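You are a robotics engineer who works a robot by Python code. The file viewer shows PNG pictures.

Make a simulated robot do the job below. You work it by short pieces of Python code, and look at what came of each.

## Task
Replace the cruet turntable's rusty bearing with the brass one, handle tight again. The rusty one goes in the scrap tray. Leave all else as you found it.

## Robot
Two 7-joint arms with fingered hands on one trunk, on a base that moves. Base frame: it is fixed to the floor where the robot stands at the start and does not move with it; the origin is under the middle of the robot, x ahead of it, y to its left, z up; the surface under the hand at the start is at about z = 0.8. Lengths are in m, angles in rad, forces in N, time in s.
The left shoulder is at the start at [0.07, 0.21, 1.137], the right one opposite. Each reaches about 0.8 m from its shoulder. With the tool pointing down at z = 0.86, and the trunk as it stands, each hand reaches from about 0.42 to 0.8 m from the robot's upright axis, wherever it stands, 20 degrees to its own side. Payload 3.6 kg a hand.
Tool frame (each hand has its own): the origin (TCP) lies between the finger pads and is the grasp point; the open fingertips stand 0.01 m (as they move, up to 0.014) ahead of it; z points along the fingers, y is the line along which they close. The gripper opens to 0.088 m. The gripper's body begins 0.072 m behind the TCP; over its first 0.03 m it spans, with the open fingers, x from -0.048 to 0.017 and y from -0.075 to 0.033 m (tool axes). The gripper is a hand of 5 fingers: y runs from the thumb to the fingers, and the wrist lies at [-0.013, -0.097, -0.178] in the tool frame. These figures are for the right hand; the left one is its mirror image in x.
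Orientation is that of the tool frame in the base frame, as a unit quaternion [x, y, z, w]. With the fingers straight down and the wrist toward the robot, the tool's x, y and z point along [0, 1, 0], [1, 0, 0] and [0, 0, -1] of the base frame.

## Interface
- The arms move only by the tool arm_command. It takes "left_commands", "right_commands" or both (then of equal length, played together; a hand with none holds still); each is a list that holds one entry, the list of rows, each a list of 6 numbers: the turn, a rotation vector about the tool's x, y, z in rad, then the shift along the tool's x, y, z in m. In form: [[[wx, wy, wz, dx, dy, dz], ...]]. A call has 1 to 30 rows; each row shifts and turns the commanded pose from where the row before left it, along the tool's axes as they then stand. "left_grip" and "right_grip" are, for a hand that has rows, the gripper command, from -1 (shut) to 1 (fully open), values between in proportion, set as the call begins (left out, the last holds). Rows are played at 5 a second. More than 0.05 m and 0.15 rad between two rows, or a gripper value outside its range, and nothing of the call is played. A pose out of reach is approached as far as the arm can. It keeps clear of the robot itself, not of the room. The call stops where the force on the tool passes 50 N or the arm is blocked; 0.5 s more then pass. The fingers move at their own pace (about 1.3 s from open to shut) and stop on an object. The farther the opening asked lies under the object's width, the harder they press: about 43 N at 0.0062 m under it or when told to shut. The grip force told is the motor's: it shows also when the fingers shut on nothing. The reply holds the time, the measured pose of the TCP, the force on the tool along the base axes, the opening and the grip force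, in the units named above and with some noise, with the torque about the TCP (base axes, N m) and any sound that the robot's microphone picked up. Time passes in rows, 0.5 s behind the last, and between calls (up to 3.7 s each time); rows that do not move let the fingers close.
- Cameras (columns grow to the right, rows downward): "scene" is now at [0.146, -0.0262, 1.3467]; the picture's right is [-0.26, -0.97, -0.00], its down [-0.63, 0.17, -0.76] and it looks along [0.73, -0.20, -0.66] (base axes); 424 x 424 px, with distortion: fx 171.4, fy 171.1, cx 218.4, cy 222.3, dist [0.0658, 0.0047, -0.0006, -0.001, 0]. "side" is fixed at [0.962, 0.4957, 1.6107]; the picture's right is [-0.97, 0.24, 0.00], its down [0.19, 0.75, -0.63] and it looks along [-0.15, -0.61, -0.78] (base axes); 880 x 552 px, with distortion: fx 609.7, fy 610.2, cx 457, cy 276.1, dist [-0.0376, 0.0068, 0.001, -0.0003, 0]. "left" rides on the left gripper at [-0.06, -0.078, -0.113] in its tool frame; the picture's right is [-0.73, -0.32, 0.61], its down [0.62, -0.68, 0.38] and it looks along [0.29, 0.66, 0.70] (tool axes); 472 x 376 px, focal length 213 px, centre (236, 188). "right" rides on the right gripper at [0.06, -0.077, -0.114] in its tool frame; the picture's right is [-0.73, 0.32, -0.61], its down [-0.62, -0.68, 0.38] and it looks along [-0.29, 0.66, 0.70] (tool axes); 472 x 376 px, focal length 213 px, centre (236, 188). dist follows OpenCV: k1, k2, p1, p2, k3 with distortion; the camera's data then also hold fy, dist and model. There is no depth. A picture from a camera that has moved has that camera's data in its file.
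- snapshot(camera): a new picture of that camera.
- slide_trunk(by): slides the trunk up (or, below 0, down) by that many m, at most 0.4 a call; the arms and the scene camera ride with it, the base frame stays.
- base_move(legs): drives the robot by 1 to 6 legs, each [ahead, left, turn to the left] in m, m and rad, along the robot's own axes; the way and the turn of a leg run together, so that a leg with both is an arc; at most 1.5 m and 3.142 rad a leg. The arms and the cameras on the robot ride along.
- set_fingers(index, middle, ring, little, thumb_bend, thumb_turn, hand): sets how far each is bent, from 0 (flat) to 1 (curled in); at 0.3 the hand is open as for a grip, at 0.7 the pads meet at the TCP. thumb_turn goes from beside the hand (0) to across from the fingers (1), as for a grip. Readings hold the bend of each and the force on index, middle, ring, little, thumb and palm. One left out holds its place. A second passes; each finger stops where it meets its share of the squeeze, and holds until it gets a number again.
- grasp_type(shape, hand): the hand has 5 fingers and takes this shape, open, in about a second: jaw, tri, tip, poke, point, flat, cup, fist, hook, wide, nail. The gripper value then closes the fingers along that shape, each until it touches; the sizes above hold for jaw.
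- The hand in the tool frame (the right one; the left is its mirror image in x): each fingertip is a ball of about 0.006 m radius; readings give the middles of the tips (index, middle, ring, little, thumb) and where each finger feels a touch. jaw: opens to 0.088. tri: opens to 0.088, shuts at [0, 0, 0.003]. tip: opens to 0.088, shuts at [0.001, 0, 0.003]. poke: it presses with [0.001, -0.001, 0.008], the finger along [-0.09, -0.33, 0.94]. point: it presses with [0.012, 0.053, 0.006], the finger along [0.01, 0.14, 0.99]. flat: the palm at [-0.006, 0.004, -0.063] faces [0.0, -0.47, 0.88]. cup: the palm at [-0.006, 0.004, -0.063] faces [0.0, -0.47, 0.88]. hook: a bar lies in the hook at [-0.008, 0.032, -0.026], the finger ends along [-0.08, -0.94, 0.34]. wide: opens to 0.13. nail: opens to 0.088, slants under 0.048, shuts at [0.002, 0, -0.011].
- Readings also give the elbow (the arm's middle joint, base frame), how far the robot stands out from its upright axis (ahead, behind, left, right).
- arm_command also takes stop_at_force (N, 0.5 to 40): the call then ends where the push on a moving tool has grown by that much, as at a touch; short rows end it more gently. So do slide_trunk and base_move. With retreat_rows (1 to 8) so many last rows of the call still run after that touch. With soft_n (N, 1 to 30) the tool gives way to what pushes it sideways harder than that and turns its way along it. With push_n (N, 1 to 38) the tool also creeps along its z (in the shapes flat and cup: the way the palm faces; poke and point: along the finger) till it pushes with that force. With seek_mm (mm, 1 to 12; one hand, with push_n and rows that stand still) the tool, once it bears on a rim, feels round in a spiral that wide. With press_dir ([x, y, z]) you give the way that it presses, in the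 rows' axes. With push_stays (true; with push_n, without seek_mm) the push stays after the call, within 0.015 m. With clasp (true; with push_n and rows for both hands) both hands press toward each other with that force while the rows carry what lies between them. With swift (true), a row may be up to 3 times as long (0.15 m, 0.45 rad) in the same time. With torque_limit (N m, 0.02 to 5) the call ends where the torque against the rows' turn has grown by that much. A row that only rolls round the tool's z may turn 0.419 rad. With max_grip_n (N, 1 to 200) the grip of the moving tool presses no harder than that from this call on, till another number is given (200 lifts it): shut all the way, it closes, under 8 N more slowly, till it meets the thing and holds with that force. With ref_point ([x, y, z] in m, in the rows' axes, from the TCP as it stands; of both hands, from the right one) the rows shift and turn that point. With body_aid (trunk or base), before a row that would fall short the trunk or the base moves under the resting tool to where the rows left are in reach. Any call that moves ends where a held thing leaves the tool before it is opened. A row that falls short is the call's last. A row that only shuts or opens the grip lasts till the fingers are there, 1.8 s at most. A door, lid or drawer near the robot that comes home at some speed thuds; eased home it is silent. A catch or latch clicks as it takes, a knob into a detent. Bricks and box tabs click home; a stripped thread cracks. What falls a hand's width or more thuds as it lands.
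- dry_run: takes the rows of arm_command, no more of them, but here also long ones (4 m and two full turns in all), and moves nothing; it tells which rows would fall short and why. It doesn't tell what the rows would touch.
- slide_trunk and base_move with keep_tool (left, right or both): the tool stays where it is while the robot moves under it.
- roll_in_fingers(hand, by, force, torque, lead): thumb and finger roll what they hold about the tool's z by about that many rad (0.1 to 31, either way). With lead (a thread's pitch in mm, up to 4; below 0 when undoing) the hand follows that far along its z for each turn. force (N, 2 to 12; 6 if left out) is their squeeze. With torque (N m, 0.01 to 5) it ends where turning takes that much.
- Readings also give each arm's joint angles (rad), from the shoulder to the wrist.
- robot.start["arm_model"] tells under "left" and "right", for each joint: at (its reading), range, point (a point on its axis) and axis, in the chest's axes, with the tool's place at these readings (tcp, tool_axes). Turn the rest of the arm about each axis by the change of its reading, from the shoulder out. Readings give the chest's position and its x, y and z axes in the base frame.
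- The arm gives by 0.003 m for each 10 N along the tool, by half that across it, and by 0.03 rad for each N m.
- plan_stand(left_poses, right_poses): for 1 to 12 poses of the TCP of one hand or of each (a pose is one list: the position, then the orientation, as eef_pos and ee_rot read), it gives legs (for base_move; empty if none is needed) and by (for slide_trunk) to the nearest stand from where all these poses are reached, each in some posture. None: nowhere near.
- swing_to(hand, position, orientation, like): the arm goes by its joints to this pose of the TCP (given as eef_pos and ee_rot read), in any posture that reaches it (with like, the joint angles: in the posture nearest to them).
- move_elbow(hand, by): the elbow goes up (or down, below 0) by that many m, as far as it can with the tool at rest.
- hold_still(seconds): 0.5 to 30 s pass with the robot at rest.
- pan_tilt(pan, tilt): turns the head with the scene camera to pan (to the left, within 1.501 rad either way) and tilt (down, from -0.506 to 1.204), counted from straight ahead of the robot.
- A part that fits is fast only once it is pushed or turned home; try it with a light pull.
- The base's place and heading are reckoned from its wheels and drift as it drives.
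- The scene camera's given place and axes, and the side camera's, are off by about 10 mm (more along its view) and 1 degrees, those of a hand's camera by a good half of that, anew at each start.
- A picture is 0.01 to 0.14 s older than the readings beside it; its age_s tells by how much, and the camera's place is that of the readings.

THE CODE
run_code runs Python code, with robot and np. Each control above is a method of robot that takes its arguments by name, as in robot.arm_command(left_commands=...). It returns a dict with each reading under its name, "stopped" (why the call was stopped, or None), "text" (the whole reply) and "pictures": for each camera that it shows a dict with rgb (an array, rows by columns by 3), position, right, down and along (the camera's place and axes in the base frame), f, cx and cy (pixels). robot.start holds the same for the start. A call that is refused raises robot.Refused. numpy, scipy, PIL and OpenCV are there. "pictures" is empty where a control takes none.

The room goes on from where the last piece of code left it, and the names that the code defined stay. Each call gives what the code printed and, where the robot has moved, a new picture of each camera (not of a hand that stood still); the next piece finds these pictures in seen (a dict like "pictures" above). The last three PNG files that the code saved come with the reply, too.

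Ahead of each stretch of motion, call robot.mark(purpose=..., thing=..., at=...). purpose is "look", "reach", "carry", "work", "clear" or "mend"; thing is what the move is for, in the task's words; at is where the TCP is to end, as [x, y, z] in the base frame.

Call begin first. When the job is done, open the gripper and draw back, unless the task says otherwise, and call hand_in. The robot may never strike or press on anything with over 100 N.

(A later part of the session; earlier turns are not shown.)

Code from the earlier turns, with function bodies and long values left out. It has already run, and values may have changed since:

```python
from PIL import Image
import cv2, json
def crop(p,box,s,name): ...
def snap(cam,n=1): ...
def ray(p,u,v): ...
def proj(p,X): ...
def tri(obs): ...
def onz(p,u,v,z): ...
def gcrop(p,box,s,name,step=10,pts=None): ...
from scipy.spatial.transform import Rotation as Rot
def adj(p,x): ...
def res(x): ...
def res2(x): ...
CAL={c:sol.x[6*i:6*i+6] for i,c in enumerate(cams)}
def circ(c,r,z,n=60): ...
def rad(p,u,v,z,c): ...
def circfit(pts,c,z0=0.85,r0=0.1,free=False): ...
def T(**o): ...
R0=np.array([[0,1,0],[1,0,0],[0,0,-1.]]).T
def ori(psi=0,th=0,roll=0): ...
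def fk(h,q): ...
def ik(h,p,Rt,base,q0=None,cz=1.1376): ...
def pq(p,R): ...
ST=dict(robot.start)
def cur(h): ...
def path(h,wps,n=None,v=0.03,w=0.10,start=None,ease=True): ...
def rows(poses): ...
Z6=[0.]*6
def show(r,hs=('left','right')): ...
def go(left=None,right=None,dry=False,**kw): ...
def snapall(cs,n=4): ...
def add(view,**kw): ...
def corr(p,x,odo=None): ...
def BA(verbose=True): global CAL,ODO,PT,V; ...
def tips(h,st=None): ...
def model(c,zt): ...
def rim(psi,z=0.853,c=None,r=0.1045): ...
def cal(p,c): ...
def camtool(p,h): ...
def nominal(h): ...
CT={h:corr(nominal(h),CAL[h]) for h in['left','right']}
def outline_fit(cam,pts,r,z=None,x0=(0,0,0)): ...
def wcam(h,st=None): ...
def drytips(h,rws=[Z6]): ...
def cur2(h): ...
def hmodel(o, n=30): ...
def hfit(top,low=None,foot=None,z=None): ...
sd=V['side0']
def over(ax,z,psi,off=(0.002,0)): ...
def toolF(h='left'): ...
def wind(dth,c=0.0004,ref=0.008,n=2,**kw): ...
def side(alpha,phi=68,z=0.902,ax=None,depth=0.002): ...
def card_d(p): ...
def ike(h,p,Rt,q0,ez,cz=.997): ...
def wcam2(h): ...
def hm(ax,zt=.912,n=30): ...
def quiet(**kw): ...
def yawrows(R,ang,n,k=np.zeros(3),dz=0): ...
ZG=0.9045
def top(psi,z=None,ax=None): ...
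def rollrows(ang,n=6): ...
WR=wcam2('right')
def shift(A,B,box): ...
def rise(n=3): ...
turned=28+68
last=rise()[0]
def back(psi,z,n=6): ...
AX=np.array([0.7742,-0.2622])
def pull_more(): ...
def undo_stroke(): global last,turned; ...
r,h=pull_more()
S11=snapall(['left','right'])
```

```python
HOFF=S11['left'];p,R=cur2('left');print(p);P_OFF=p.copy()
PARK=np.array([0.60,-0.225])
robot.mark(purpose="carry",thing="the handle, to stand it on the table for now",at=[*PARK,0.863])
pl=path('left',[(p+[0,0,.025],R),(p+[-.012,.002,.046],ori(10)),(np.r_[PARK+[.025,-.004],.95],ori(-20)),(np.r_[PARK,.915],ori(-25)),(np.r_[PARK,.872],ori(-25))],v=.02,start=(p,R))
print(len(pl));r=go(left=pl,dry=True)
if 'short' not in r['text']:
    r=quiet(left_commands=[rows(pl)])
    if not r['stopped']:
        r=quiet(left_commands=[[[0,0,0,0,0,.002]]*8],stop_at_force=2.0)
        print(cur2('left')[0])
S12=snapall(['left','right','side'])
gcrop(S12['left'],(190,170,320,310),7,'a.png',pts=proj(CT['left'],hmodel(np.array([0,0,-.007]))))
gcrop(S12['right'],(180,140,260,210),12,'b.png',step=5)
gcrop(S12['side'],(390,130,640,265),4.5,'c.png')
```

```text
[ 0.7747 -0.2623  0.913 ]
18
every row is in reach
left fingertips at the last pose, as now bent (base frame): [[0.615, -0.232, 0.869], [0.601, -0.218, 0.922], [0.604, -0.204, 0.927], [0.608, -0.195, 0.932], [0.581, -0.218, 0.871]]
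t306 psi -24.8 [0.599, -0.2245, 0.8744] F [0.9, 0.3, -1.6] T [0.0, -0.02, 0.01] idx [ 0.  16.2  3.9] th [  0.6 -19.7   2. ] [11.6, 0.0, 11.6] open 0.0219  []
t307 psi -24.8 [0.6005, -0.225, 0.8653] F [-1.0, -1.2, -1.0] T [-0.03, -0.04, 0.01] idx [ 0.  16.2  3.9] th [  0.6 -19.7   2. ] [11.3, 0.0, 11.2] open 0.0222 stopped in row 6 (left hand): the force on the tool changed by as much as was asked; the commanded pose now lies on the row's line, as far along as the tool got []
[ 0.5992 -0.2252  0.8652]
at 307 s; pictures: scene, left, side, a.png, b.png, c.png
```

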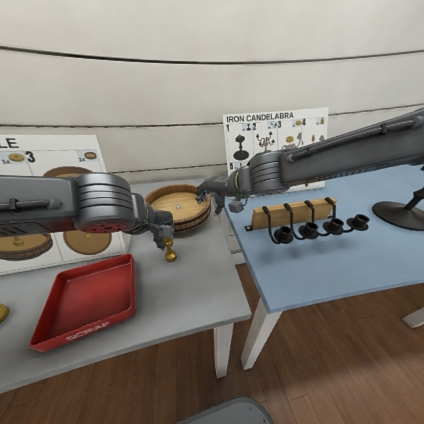

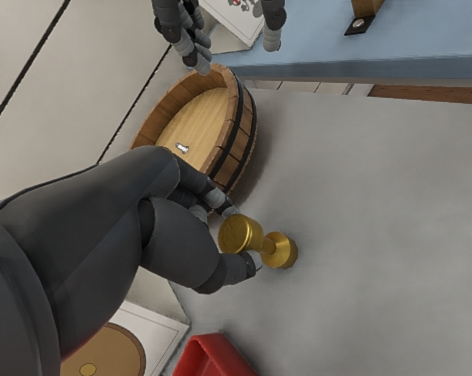

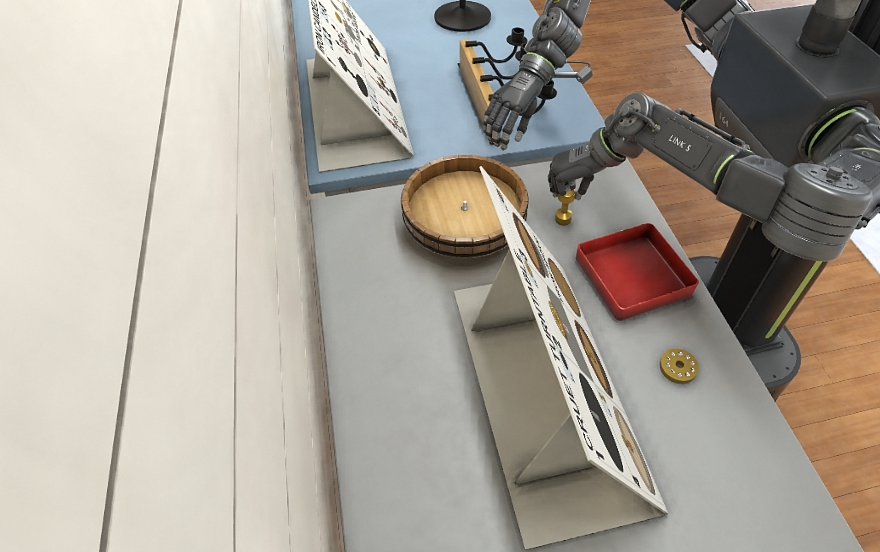

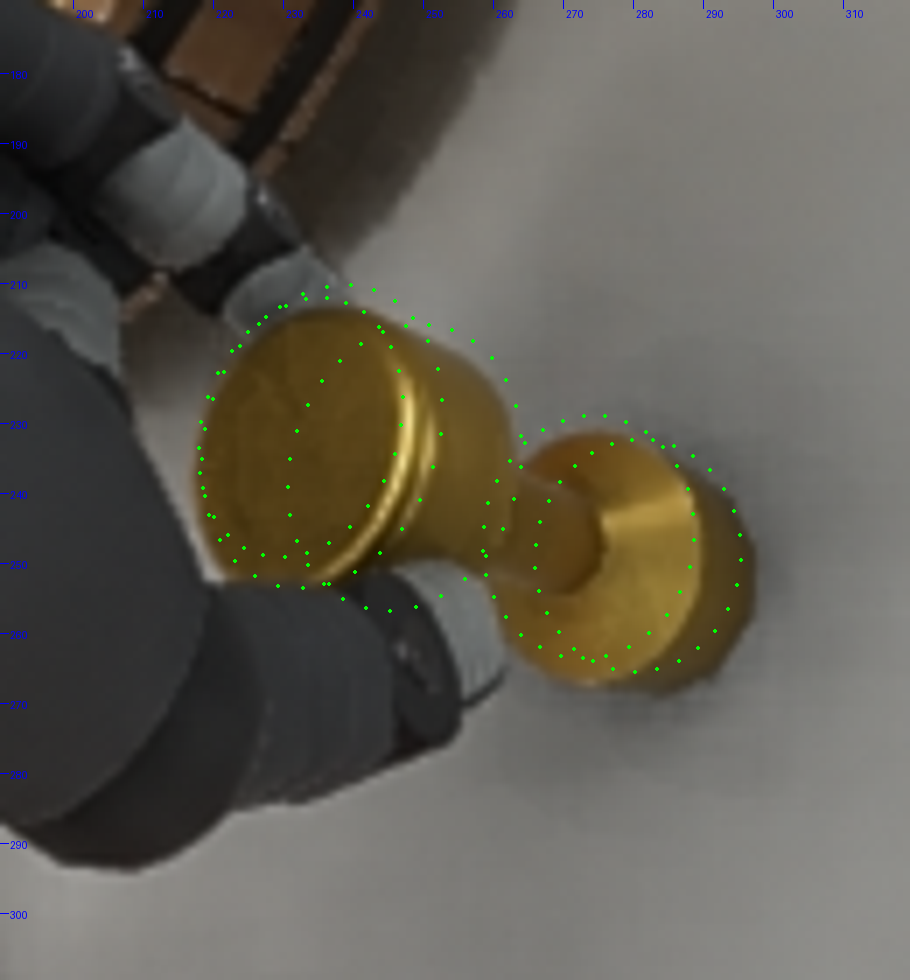

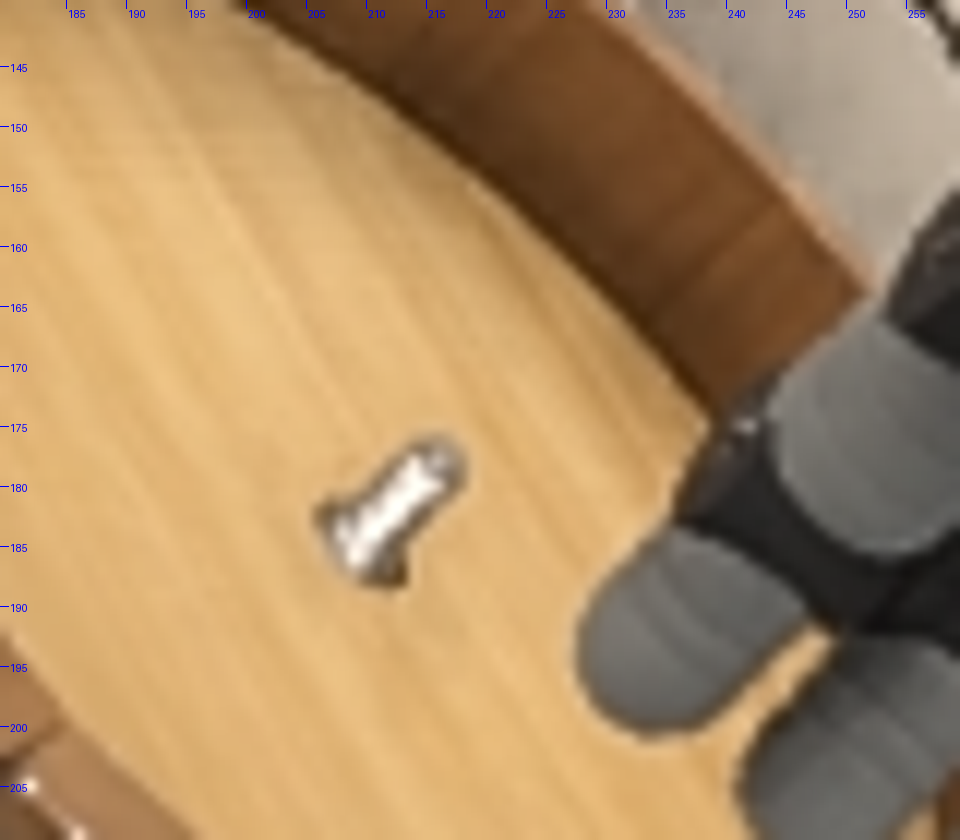

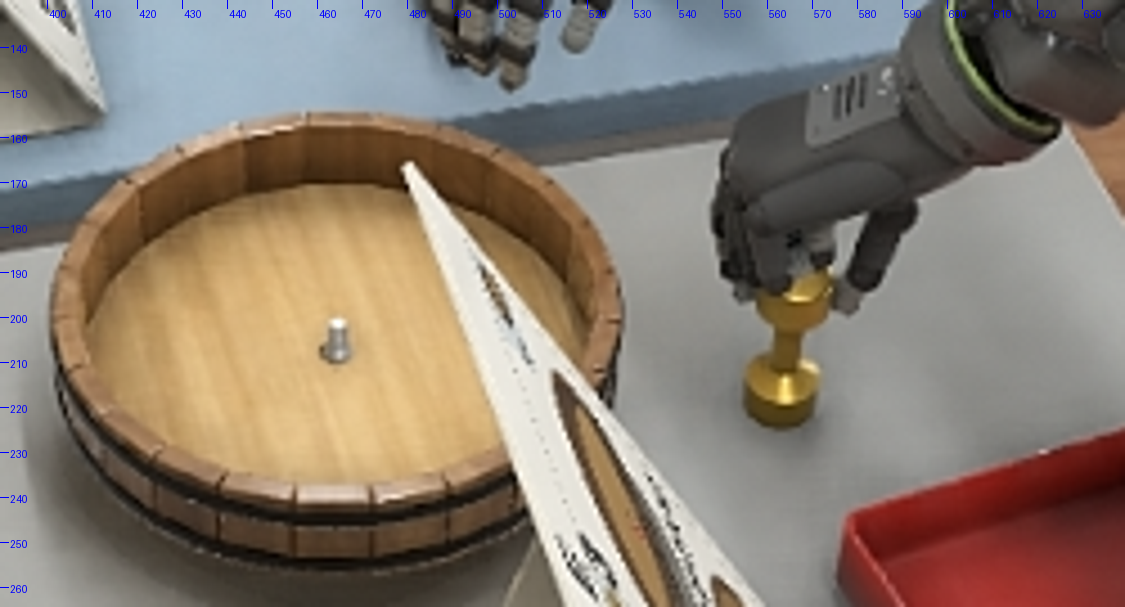

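```python
robot.mark(purpose="clear",thing="the handle, standing on the table",at=[0.61,-0.215,0.94])
r=quiet(left_commands=[[[0,0,0,0,0,.0008],Z6]],left_grip=0.15)
p,R=cur2('left');P_PARK=(p.copy(),R.copy());print(p)
HP=snapall(['left'])['left']
RG=rim(38,.8520,r=.1055);RR=ori(38,20)
robot.mark(purpose="reach",thing="the turntable's wooden tray, by its rim",at=[float(x) for x in RG])
pl=path('left',[(p+[0,0,.035],R),(np.array([0.625,-0.19,0.945]),ori(-30))],n=10,start=(p,R))
pr=path('right',[(rim(38,.888,r=.112),RR),(RG,RR)],n=10,start=cur2('right'))
r=go(left=pl,right=pr,dry=True)
if 'short' not in r['text']:
    r=go(left=pl,right=pr,left_grip=0.7,right_grip=-0.15)
S13=snapall(['left','right','side'])
gcrop(HP,(190,170,320,310),6,'a.png',pts=proj(CT['left'],hmodel(np.array([0,0,-.007]))))
def traym(c,z=.871,n=90): return np.r_[circ(c,.109,z,n),circ(c,.0995,z,n),circ(c,.109,z-.04,n),circ(c,.004,z-.015,8)]
gcrop(S13['right'],(110,50,320,300),4,'b.png',pts=proj(wcam2('right'),traym(AX)))
gcrop(S13['left'],(100,60,400,300),3.5,'c.png',pts=proj(wcam2('left'),traym(AX)))
```

```text
t309 psi -24.8 [0.5988, -0.2261, 0.8646] F [0.6, 0.0, 0.4] T [0.01, 0.02, -0.03] idx [ 0.4 31.   3.8] th [ -0.2 -32.    2.2] [0.0, 0.1, 0.0] open 0.0527  []
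[ 0.5994 -0.2254  0.8642]
every row is in reach
left fingertips at the last pose, as now bent (base frame): [[0.652, -0.205, 0.942], [0.626, -0.182, 0.985], [0.63, -0.168, 0.992], [0.634, -0.16, 0.997], [0.597, -0.174, 0.942]]
right fingertips at the last pose, as now bent (base frame): [[0.71, -0.306, 0.858], [0.717, -0.318, 0.859], [0.726, -0.329, 0.862], [0.733, -0.34, 0.872], [0.67, -0.343, 0.839]]
t 311.7 stopped: None
  left [0.6255, -0.1904, 0.9449] psi,th,roll [-30.4  -0.1  -0.1] F [-0.7, -0.2, 0.2] T [0.0, 0.0, 0.01] open 0.0776 grip 0.2 [0.0, 0.0, 0.0, 0.1, 0.1, 0.0]
  right [0.6912, -0.3264, 0.853] psi,th,roll [38.1 19.8 -0.1] F [-0.9, -0.2, -0.6] T [0.0, -0.02, 0.0] open 0.0377 grip 0.0 [0.0, 0.0, 0.0, 0.0, 0.0, 0.1]
  * left joints allow a turn about the tool's z of [1.571, -1.745]
  * right joints allow a turn about the tool's z of [0.698, -0.175]
at 312 s; pictures: scene, right, left, side, a.png, b.png, c.png
```

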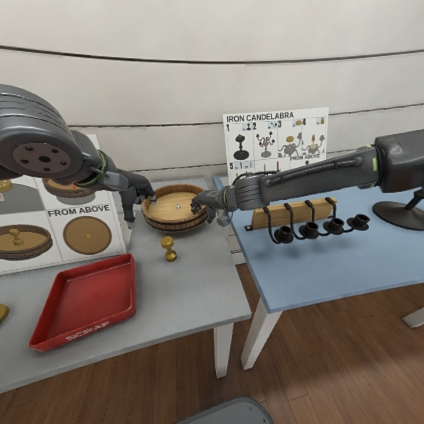

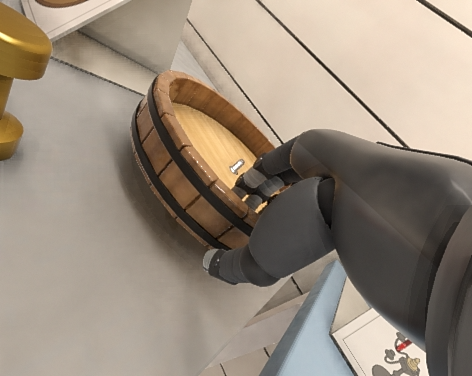

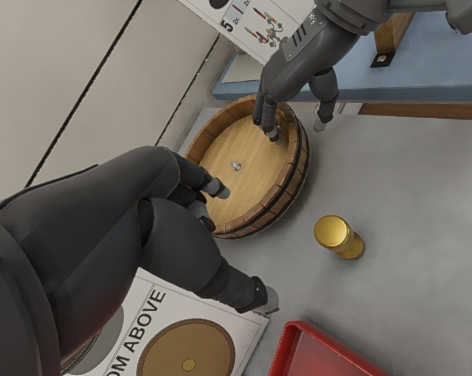

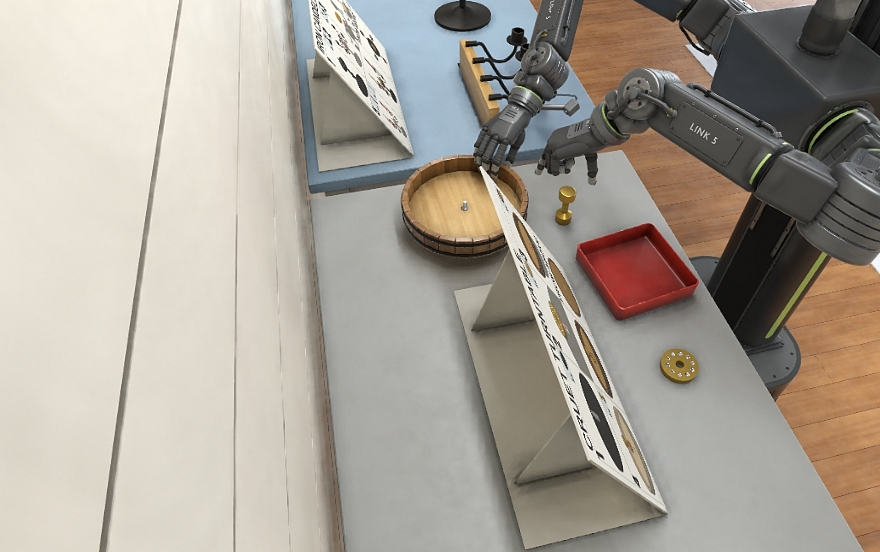

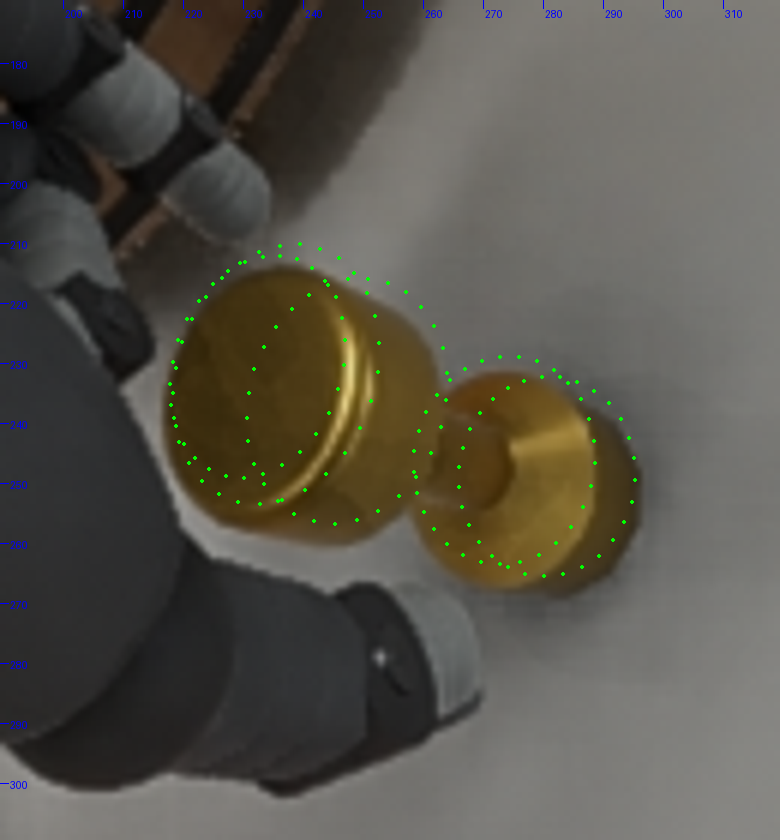

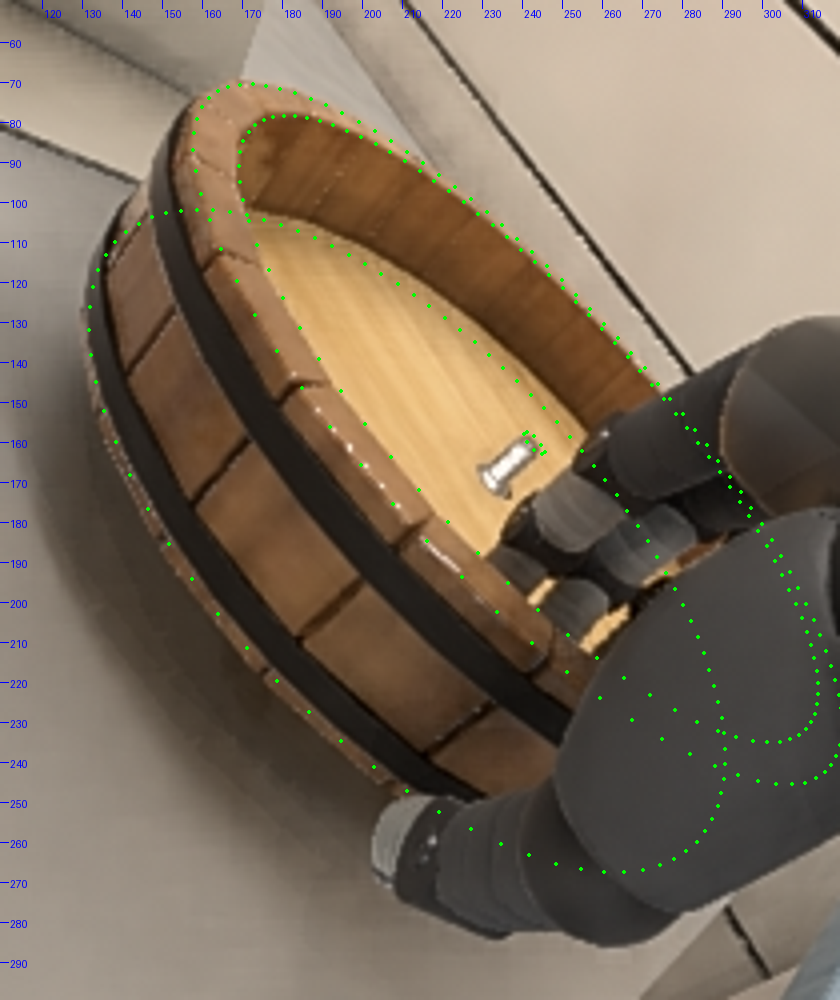

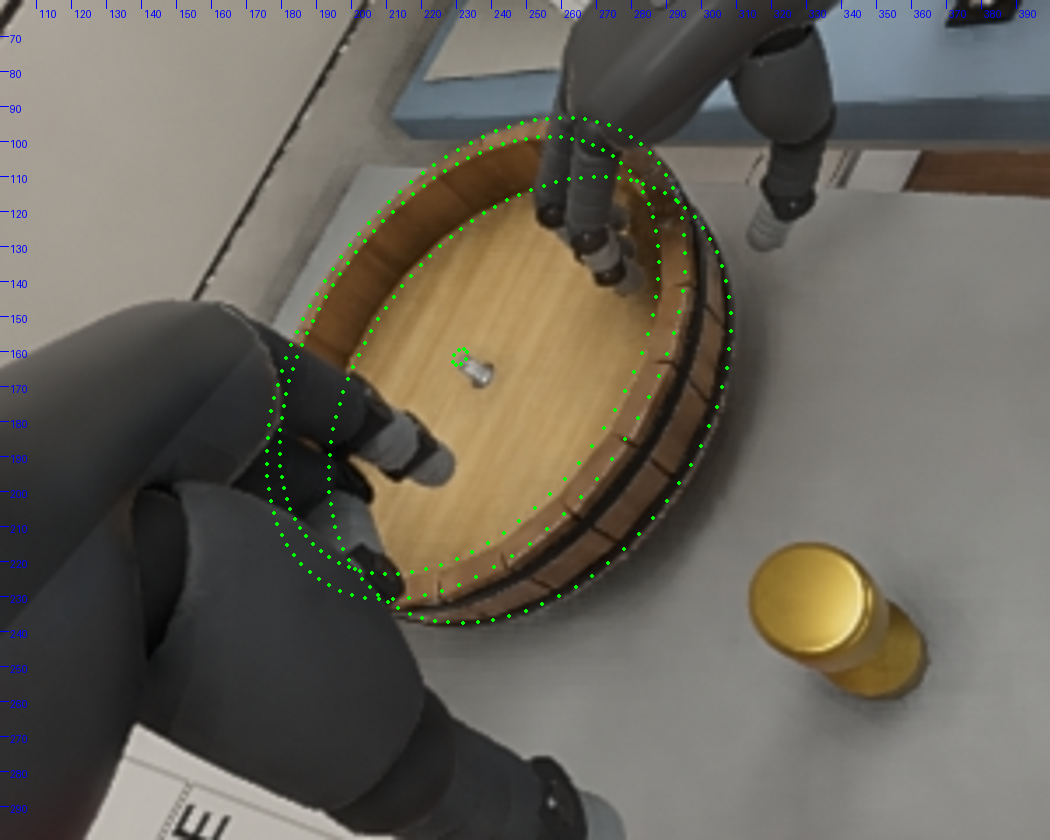

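```python
def rq(**kw):
    r=robot.arm_command(**kw);ST.update({k:v for k,v in r.items() if k!='pictures'})
    R=cur('right')[1];e=Rot.from_matrix(R@R0.T).as_euler('ZYX',degrees=True);Hd=Rot.from_euler('z',38,degrees=True).as_matrix()
    F=np.array(r.get('right_mean force',r['right_contact_force']))
    print('t%.0f'%r['time_s'],r['right_eef_pos'],np.round([e[0],-e[1],e[2]],1),'F(rad,tan,up)',np.round(Hd.T@F,1),'T',np.round(Hd.T@np.array(r['right_torque']),2),r['right_finger forces'],'open',r['right_opening'],r['right_finger_force'],r['stopped'] or '')
    return r
def wrow(h,dw,wv=(0,0,0)):
    R=cur(h)[1];return [float(x) for x in np.r_[R.T@np.array(wv,float),R.T@np.array(dw,float)]]
P_TRAY=cur2('right')
robot.mark(purpose="carry",thing="the wooden tray, off the spindle",at=[float(RG[0]),float(RG[1]),0.90])
r=rq(right_commands=[[Z6,Z6,Z6]],right_grip=-1,max_grip_n=200);print(r['right_touch'],r['right_fingertips'])
SA=snapall(['left','right','side'])
r=rq(right_commands=[[wrow('right',[0,0,.002])]*3+[Z6,Z6]]);print(r['right_touch'])
SB=snapall(['left','right','side'])
def pair(a,b,box,s,name,pa=None,pb=None,step=20):
    A_=gcrop(a,box,s,None,pts=pa,step=step);B_=gcrop(b,box,s,None,pts=pb,step=step);im=Image.new('RGB',(A_.width*2,A_.height));im.paste(A_,(0,0));im.paste(B_,(A_.width,0));im.save(name)
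pair(SA['right'],SB['right'],(110,50,300,290),3.2,'a.png',pa=proj(corr(S13['right'],CAL['right']),traym(AX)),pb=proj(corr(S13['right'],CAL['right']),traym(AX)))
WL=wcam2('left')
pair(SA['left'],SB['left'],(165,80,325,250),4,'b.png',pa=proj(WL,traym(AX)),pb=proj(WL,traym(AX)))
pair(SA['side'],SB['side'],(395,140,540,270),4,'c.png',pa=proj(sd,traym(AX)),pb=proj(sd,traym(AX)))
```

```text
t314 [0.6901, -0.3264, 0.8522] [38.4 19.5 -0.1] F(rad,tan,up) [0.6 0.4 0.3] T [-0.04  0.21  0.22] [23.0, 13.1, 5.7, 1.9, 43.0, 0.1] open 0.003 43.2 
[[0.0062, 0.0041, 0.003], [-0.0122, 0.0061, 0.0016], [-0.023, 0.0088, -0.0022], [-0.0372, 0.0177, -0.0125], [-0.0006, -0.006, 0.0031]] [[0.0052, 0.0087, 0.0036], [-0.0138, 0.0085, 0.0029], [-0.0235, 0.0125, 0.0], [-0.0371, 0.0204, -0.0092], [0.0002, -0.0098, 0.0016]]
t315 [0.6907, -0.3247, 0.8557] [38.6 19.  -0. ] F(rad,tan,up) [-0.8  2.6 -4.1] T [0.03 0.42 0.27] [24.7, 11.4, 5.0, 4.1, 45.6, 0.1] open 0.0028 42.8 
[[0.0068, 0.0046, 0.0024], [-0.0117, 0.0065, 0.0017], [-0.0233, 0.0084, -0.0011], [-0.0368, 0.0168, -0.0118], [0.0008, -0.006, 0.003]]
at 315 s; pictures: scene, right, side, a.png, b.png, c.png
```

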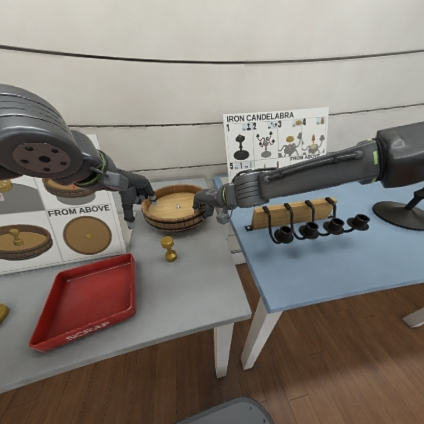

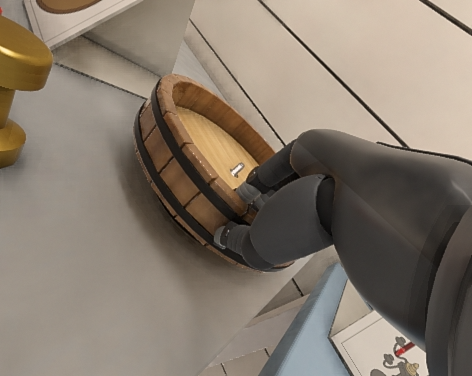

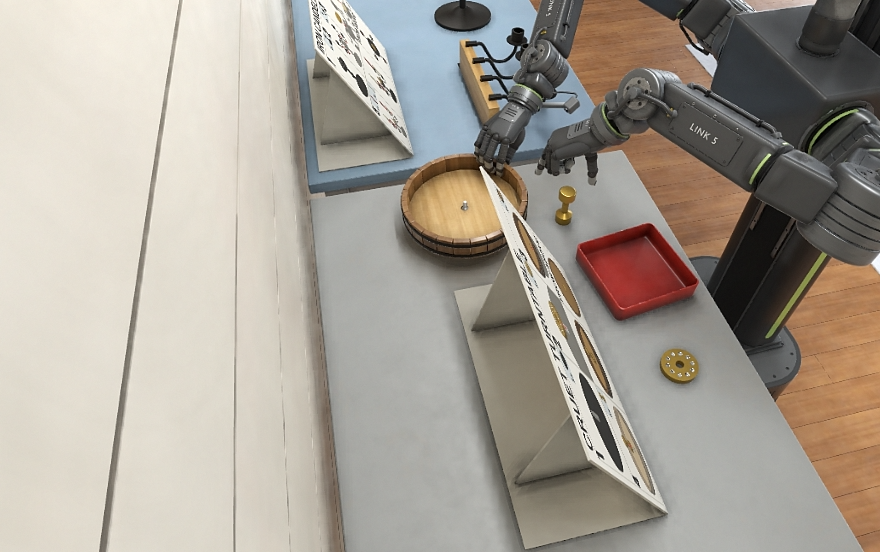

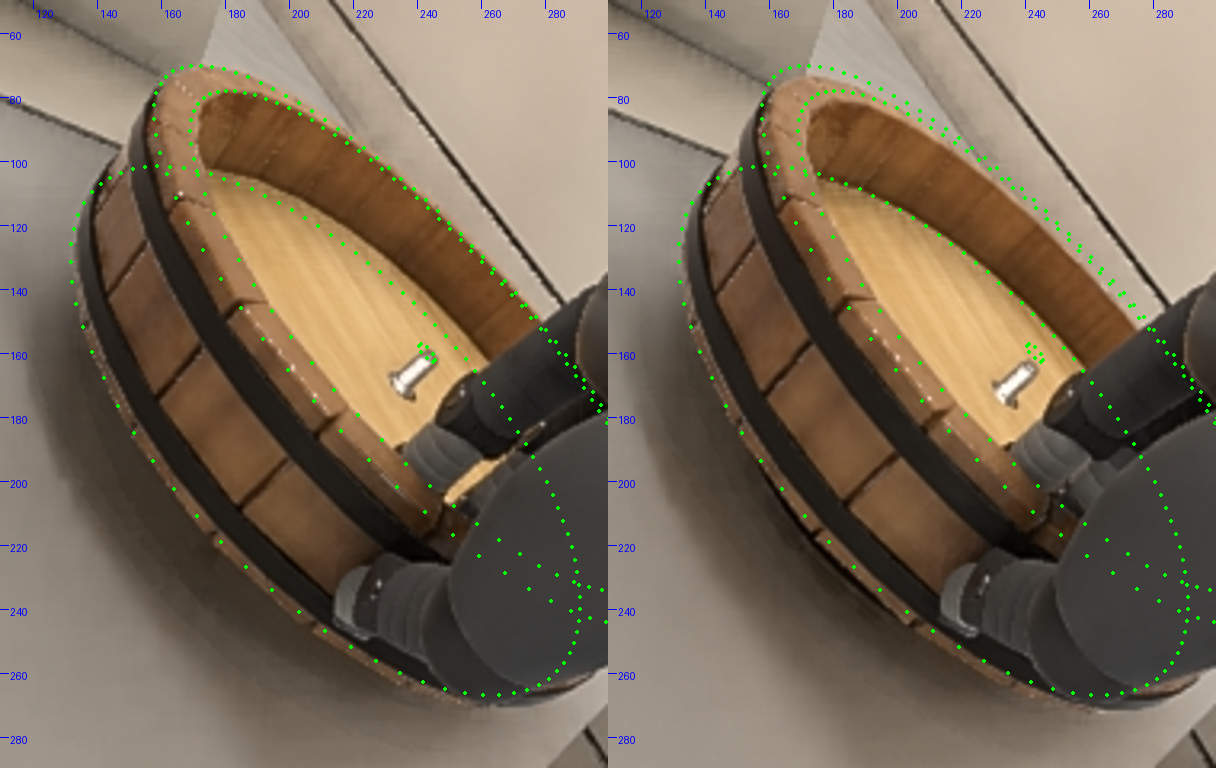

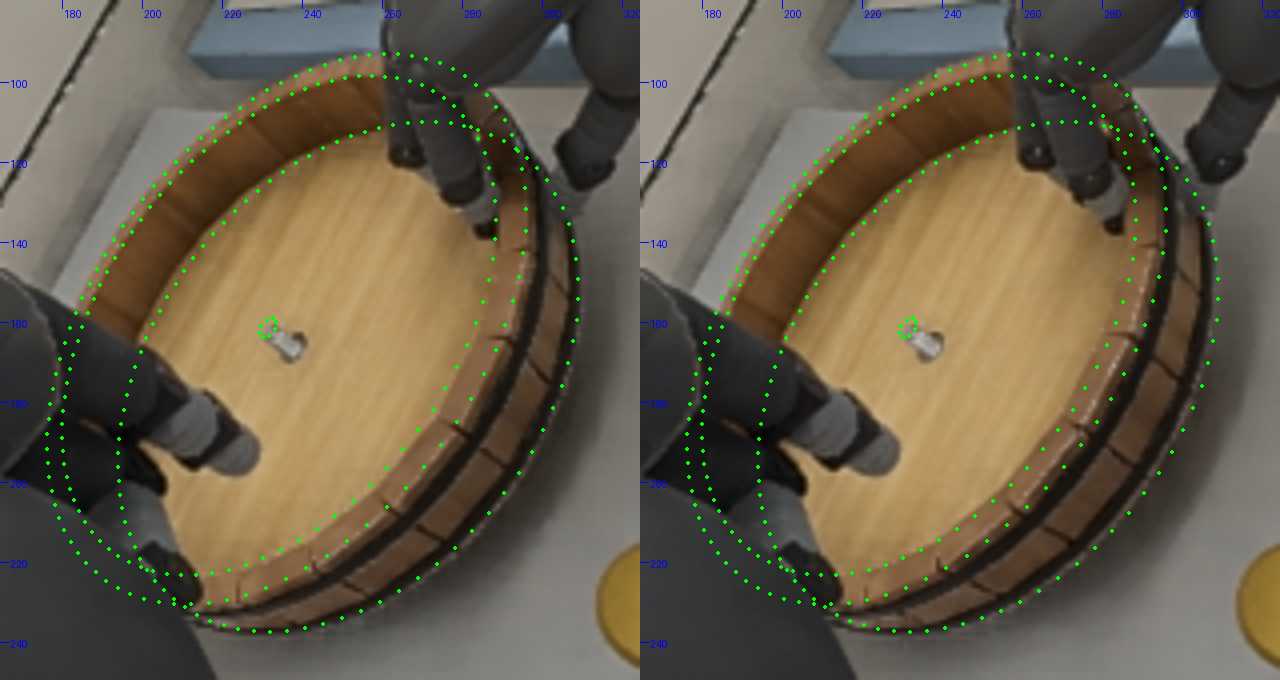

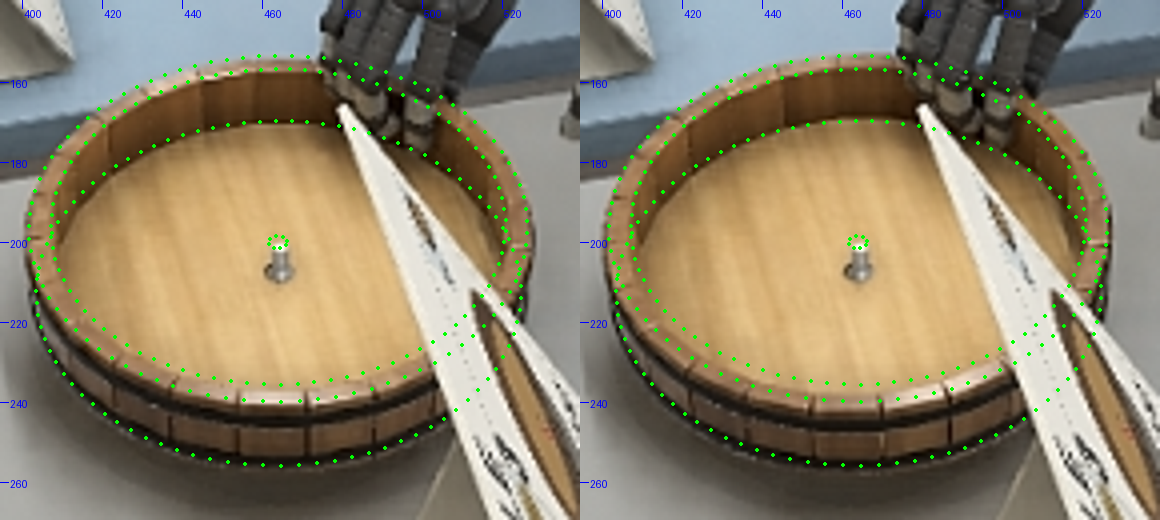

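```python
tanv=np.array([-np.sin(np.radians(38)),np.cos(np.radians(38)),0]);radv=np.array([np.cos(np.radians(38)),np.sin(np.radians(38)),0])
w=(-tanv*np.radians(2.0)+np.array([0,0,np.radians(1.8)]))/3
r=rq(right_commands=[[wrow('right',[0,0,.001],w)]*3+[Z6,Z6]],stop_at_force=8);print(r['right_touch'])
SC=snapall(['left','right','side'])
pair(SB['right'],SC['right'],(110,50,300,290),3.2,'a.png',pa=proj(corr(S13['right'],CAL['right']),traym(AX)),pb=proj(corr(S13['right'],CAL['right']),traym(AX)))
pair(SB['left'],SC['left'],(165,80,325,250),4,'b.png',pa=proj(WL,traym(AX)),pb=proj(WL,traym(AX,.878)))
pair(SB['side'],SC['side'],(395,140,540,270),4,'c.png',pa=proj(sd,traym(AX)),pb=proj(sd,traym(AX,.878)))
```

```text
t316 [0.6893, -0.3259, 0.8585] [40.  20.9 -0. ] F(rad,tan,up) [ 1.8  2.4 -5. ] T [0.07 0.54 0.21] [27.9, 11.1, 4.6, 5.2, 46.9, 0.0] open 0.0028 42.6 
[[0.0059, 0.0056, 0.0035], [-0.0103, 0.0067, 0.0017], [-0.0224, 0.0083, -0.0019], [-0.0373, 0.0178, -0.0123], [0.0006, -0.005, 0.0028]]
at 317 s; pictures: scene, side, a.png, b.png, c.png
```

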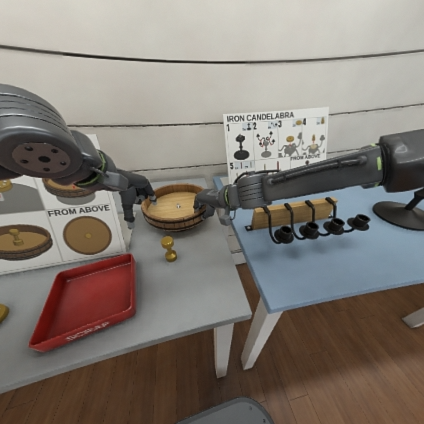

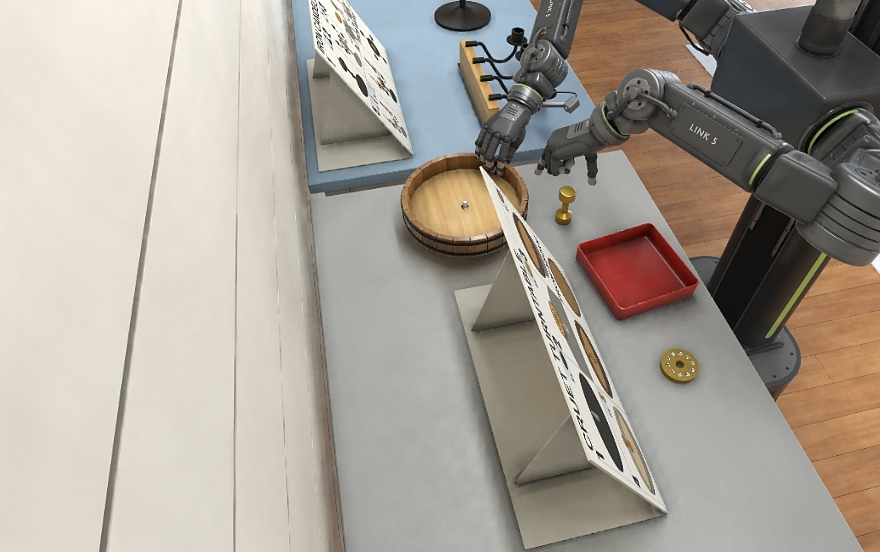

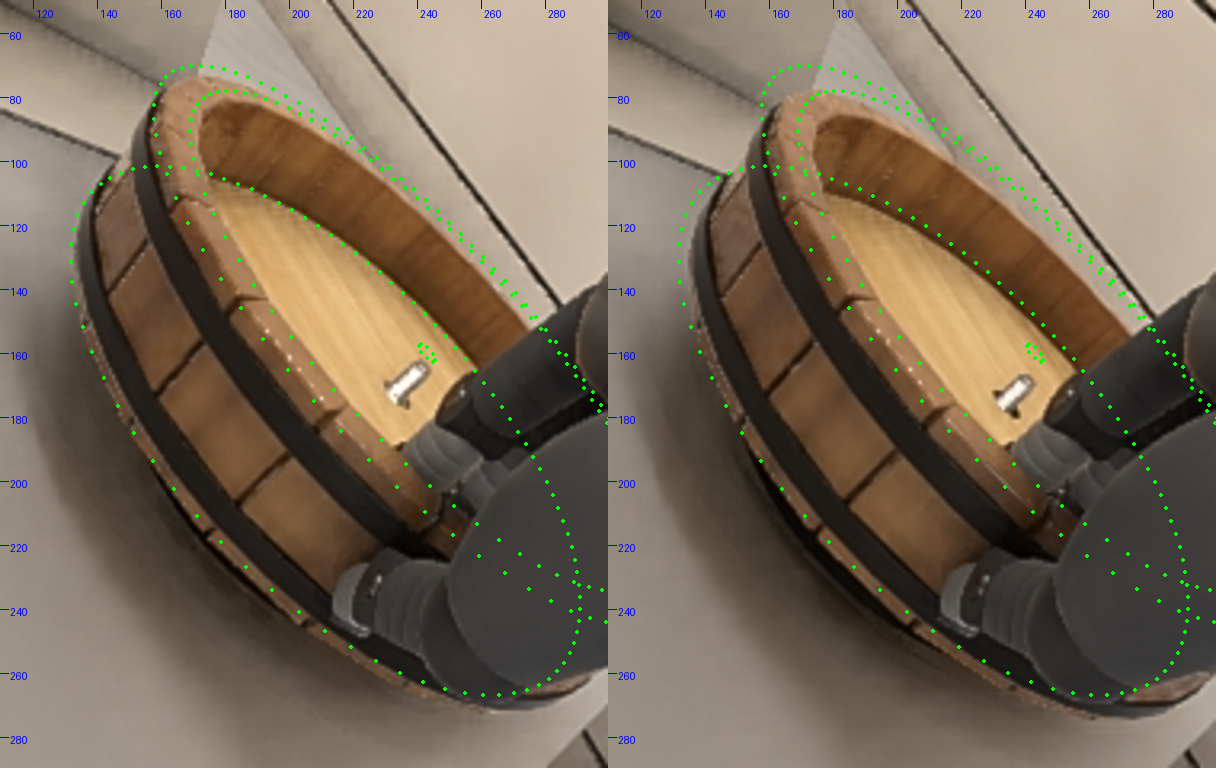

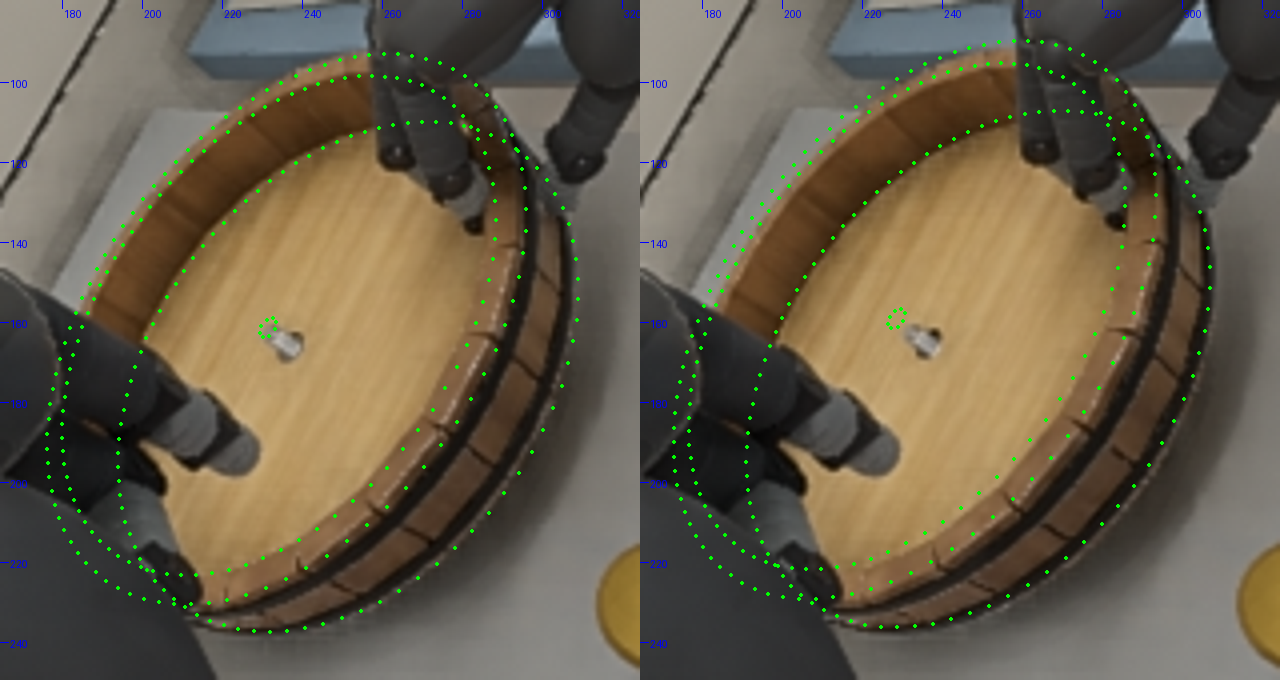

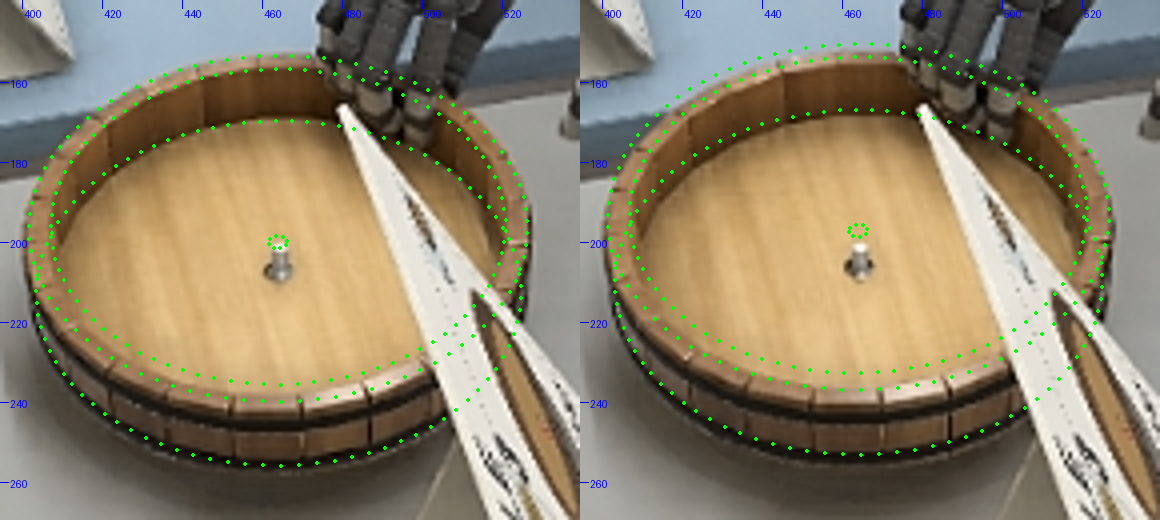

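```python
def ecc(A,B,box,mode=cv2.MOTION_TRANSLATION):
    x0,y0,x1,y1=box
    g=lambda I: cv2.GaussianBlur(np.log(I.astype(np.float32).mean(2)+10),(0,0),.8)
    W=np.array([[1,0,x0],[0,1,y0]],np.float32)
    cc,W=cv2.findTransformECC(g(A)[y0:y1,x0:x1],g(B),W,mode,(3,80,1e-6),None,1);return np.round(W[:,2]-[x0,y0],2),round(cc,3)
r=robot.hold_still(seconds=3);ST.update({k:v for k,v in r.items() if k!='pictures'})
Hd=Rot.from_euler('z',38,degrees=True).as_matrix()
print(r['time_s'],Hd.T@r['right_mean force'],Hd.T@r['right_torque'],r['right_finger forces'],r['right_touch'],r['right_fingertips'],r['right_bend'])
SD=snapall(['left','right','side'])
for box in [(165,82,200,115),(200,100,240,140),(175,130,200,160),(222,160,245,185)]: print(box,ecc(SC['right']['rgb'],SD['right']['rgb'],box))
print(ecc(SC['side']['rgb'],SD['side']['rgb'],(405,215,470,262)))
```

```text
319.5 [ 1.6332  1.6681 -5.4   ] [0.0687 0.5428 0.17  ] [28.2, 11.0, 4.9, 4.2, 46.1, 0.1] [[0.0067, 0.0057, 0.0026], [-0.0113, 0.0065, 0.0026], [-0.0224, 0.0078, -0.0018], [-0.037, 0.0166, -0.0106], [0.0001, -0.0057, 0.0022]] [[0.0052, 0.0087, 0.0036], [-0.0108, 0.0091, 0.0021], [-0.0227, 0.0109, 0.0001], [-0.0359, 0.0188, -0.0099], [0.0, -0.009, 0.0018]] [0.67, 0.68, 0.66, 0.59, 0.66, 1.0]
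(165, 82, 200, 115) (array([-1.49,  0.54]), 0.991)
(200, 100, 240, 140) (array([-1.19,  0.22]), 0.998)
(175, 130, 200, 160) (array([-0.65,  0.77]), 0.997)
(222, 160, 245, 185) (array([-0.59,  0.1 ]), 0.992)
(array([0.25, 0.32]), 0.998)
at 320 s; pictures: scene, side
```

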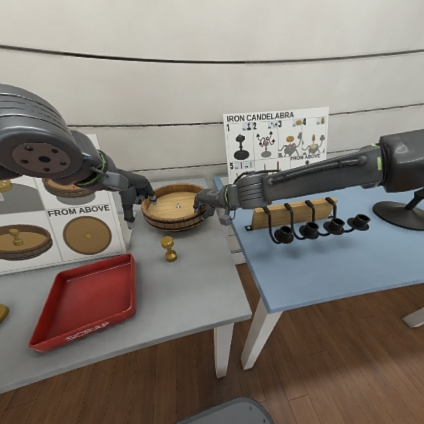

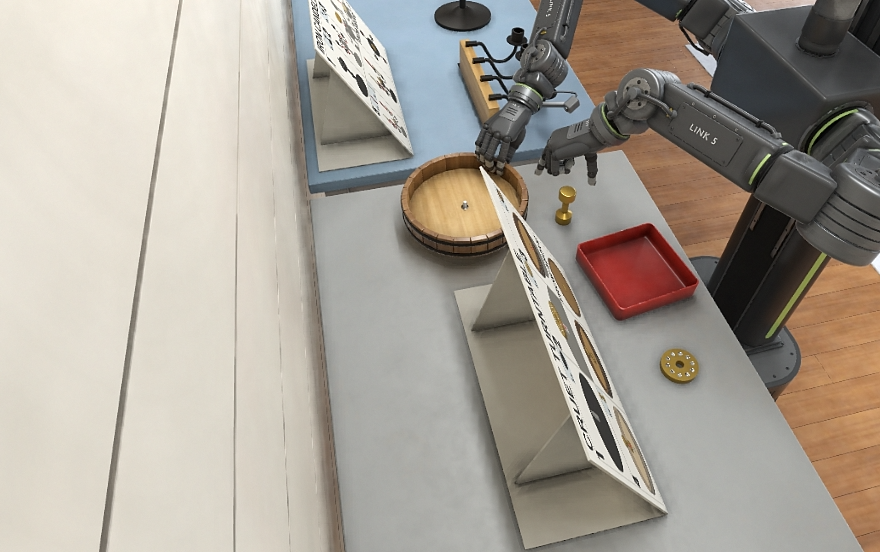

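```python
w=(-tanv*np.radians(4.0)+np.array([0,0,np.radians(2.0)]))/4
R=cur('right')[1];R2=Rot.from_rotvec(w*4).as_matrix()@R
p=cur2('right')[0]
pr=path('right',[(p+[0,0,.008],R2),(p+[0,0,.034],R2)],n=9,start=(p,R))
r=go(right=pr,dry=True)
if 'short' not in r['text']:
    r=rq(right_commands=[rows(pr)+[Z6,Z6]],stop_at_force=6);print(r.get('right_touch'))
SE=snapall(['left','right','side'])
pair(SD['right'],SE['right'],(110,50,300,290),3.2,'a.png',pa=proj(corr(S13['right'],CAL['right']),traym(AX)),pb=proj(corr(S13['right'],CAL['right']),traym(AX)))
pair(SD['left'],SE['left'],(155,60,325,250),4,'b.png')
```

```text
every row is in reach
right fingertips at the last pose, as now bent (base frame): [[0.694, -0.318, 0.895], [0.705, -0.33, 0.896], [0.713, -0.338, 0.9], [0.724, -0.346, 0.913], [0.685, -0.332, 0.889]]
t323 [0.6909, -0.3281, 0.8954] [41.9 25.7 -0.3] F(rad,tan,up) [-0.1 -0.1 -4.4] T [0.04 0.48 0.02] [30.5, 8.2, 4.2, 3.4, 45.7, 0.0] open 0.0031 43.4 
[[0.0068, 0.0062, 0.0028], [-0.0058, 0.0046, 0.0024], [-0.0235, 0.0052, -0.0024], [-0.0372, 0.0136, -0.0119], [-0.0003, -0.0059, 0.0028]]
at 323 s; pictures: scene, right, side, a.png, b.png
```

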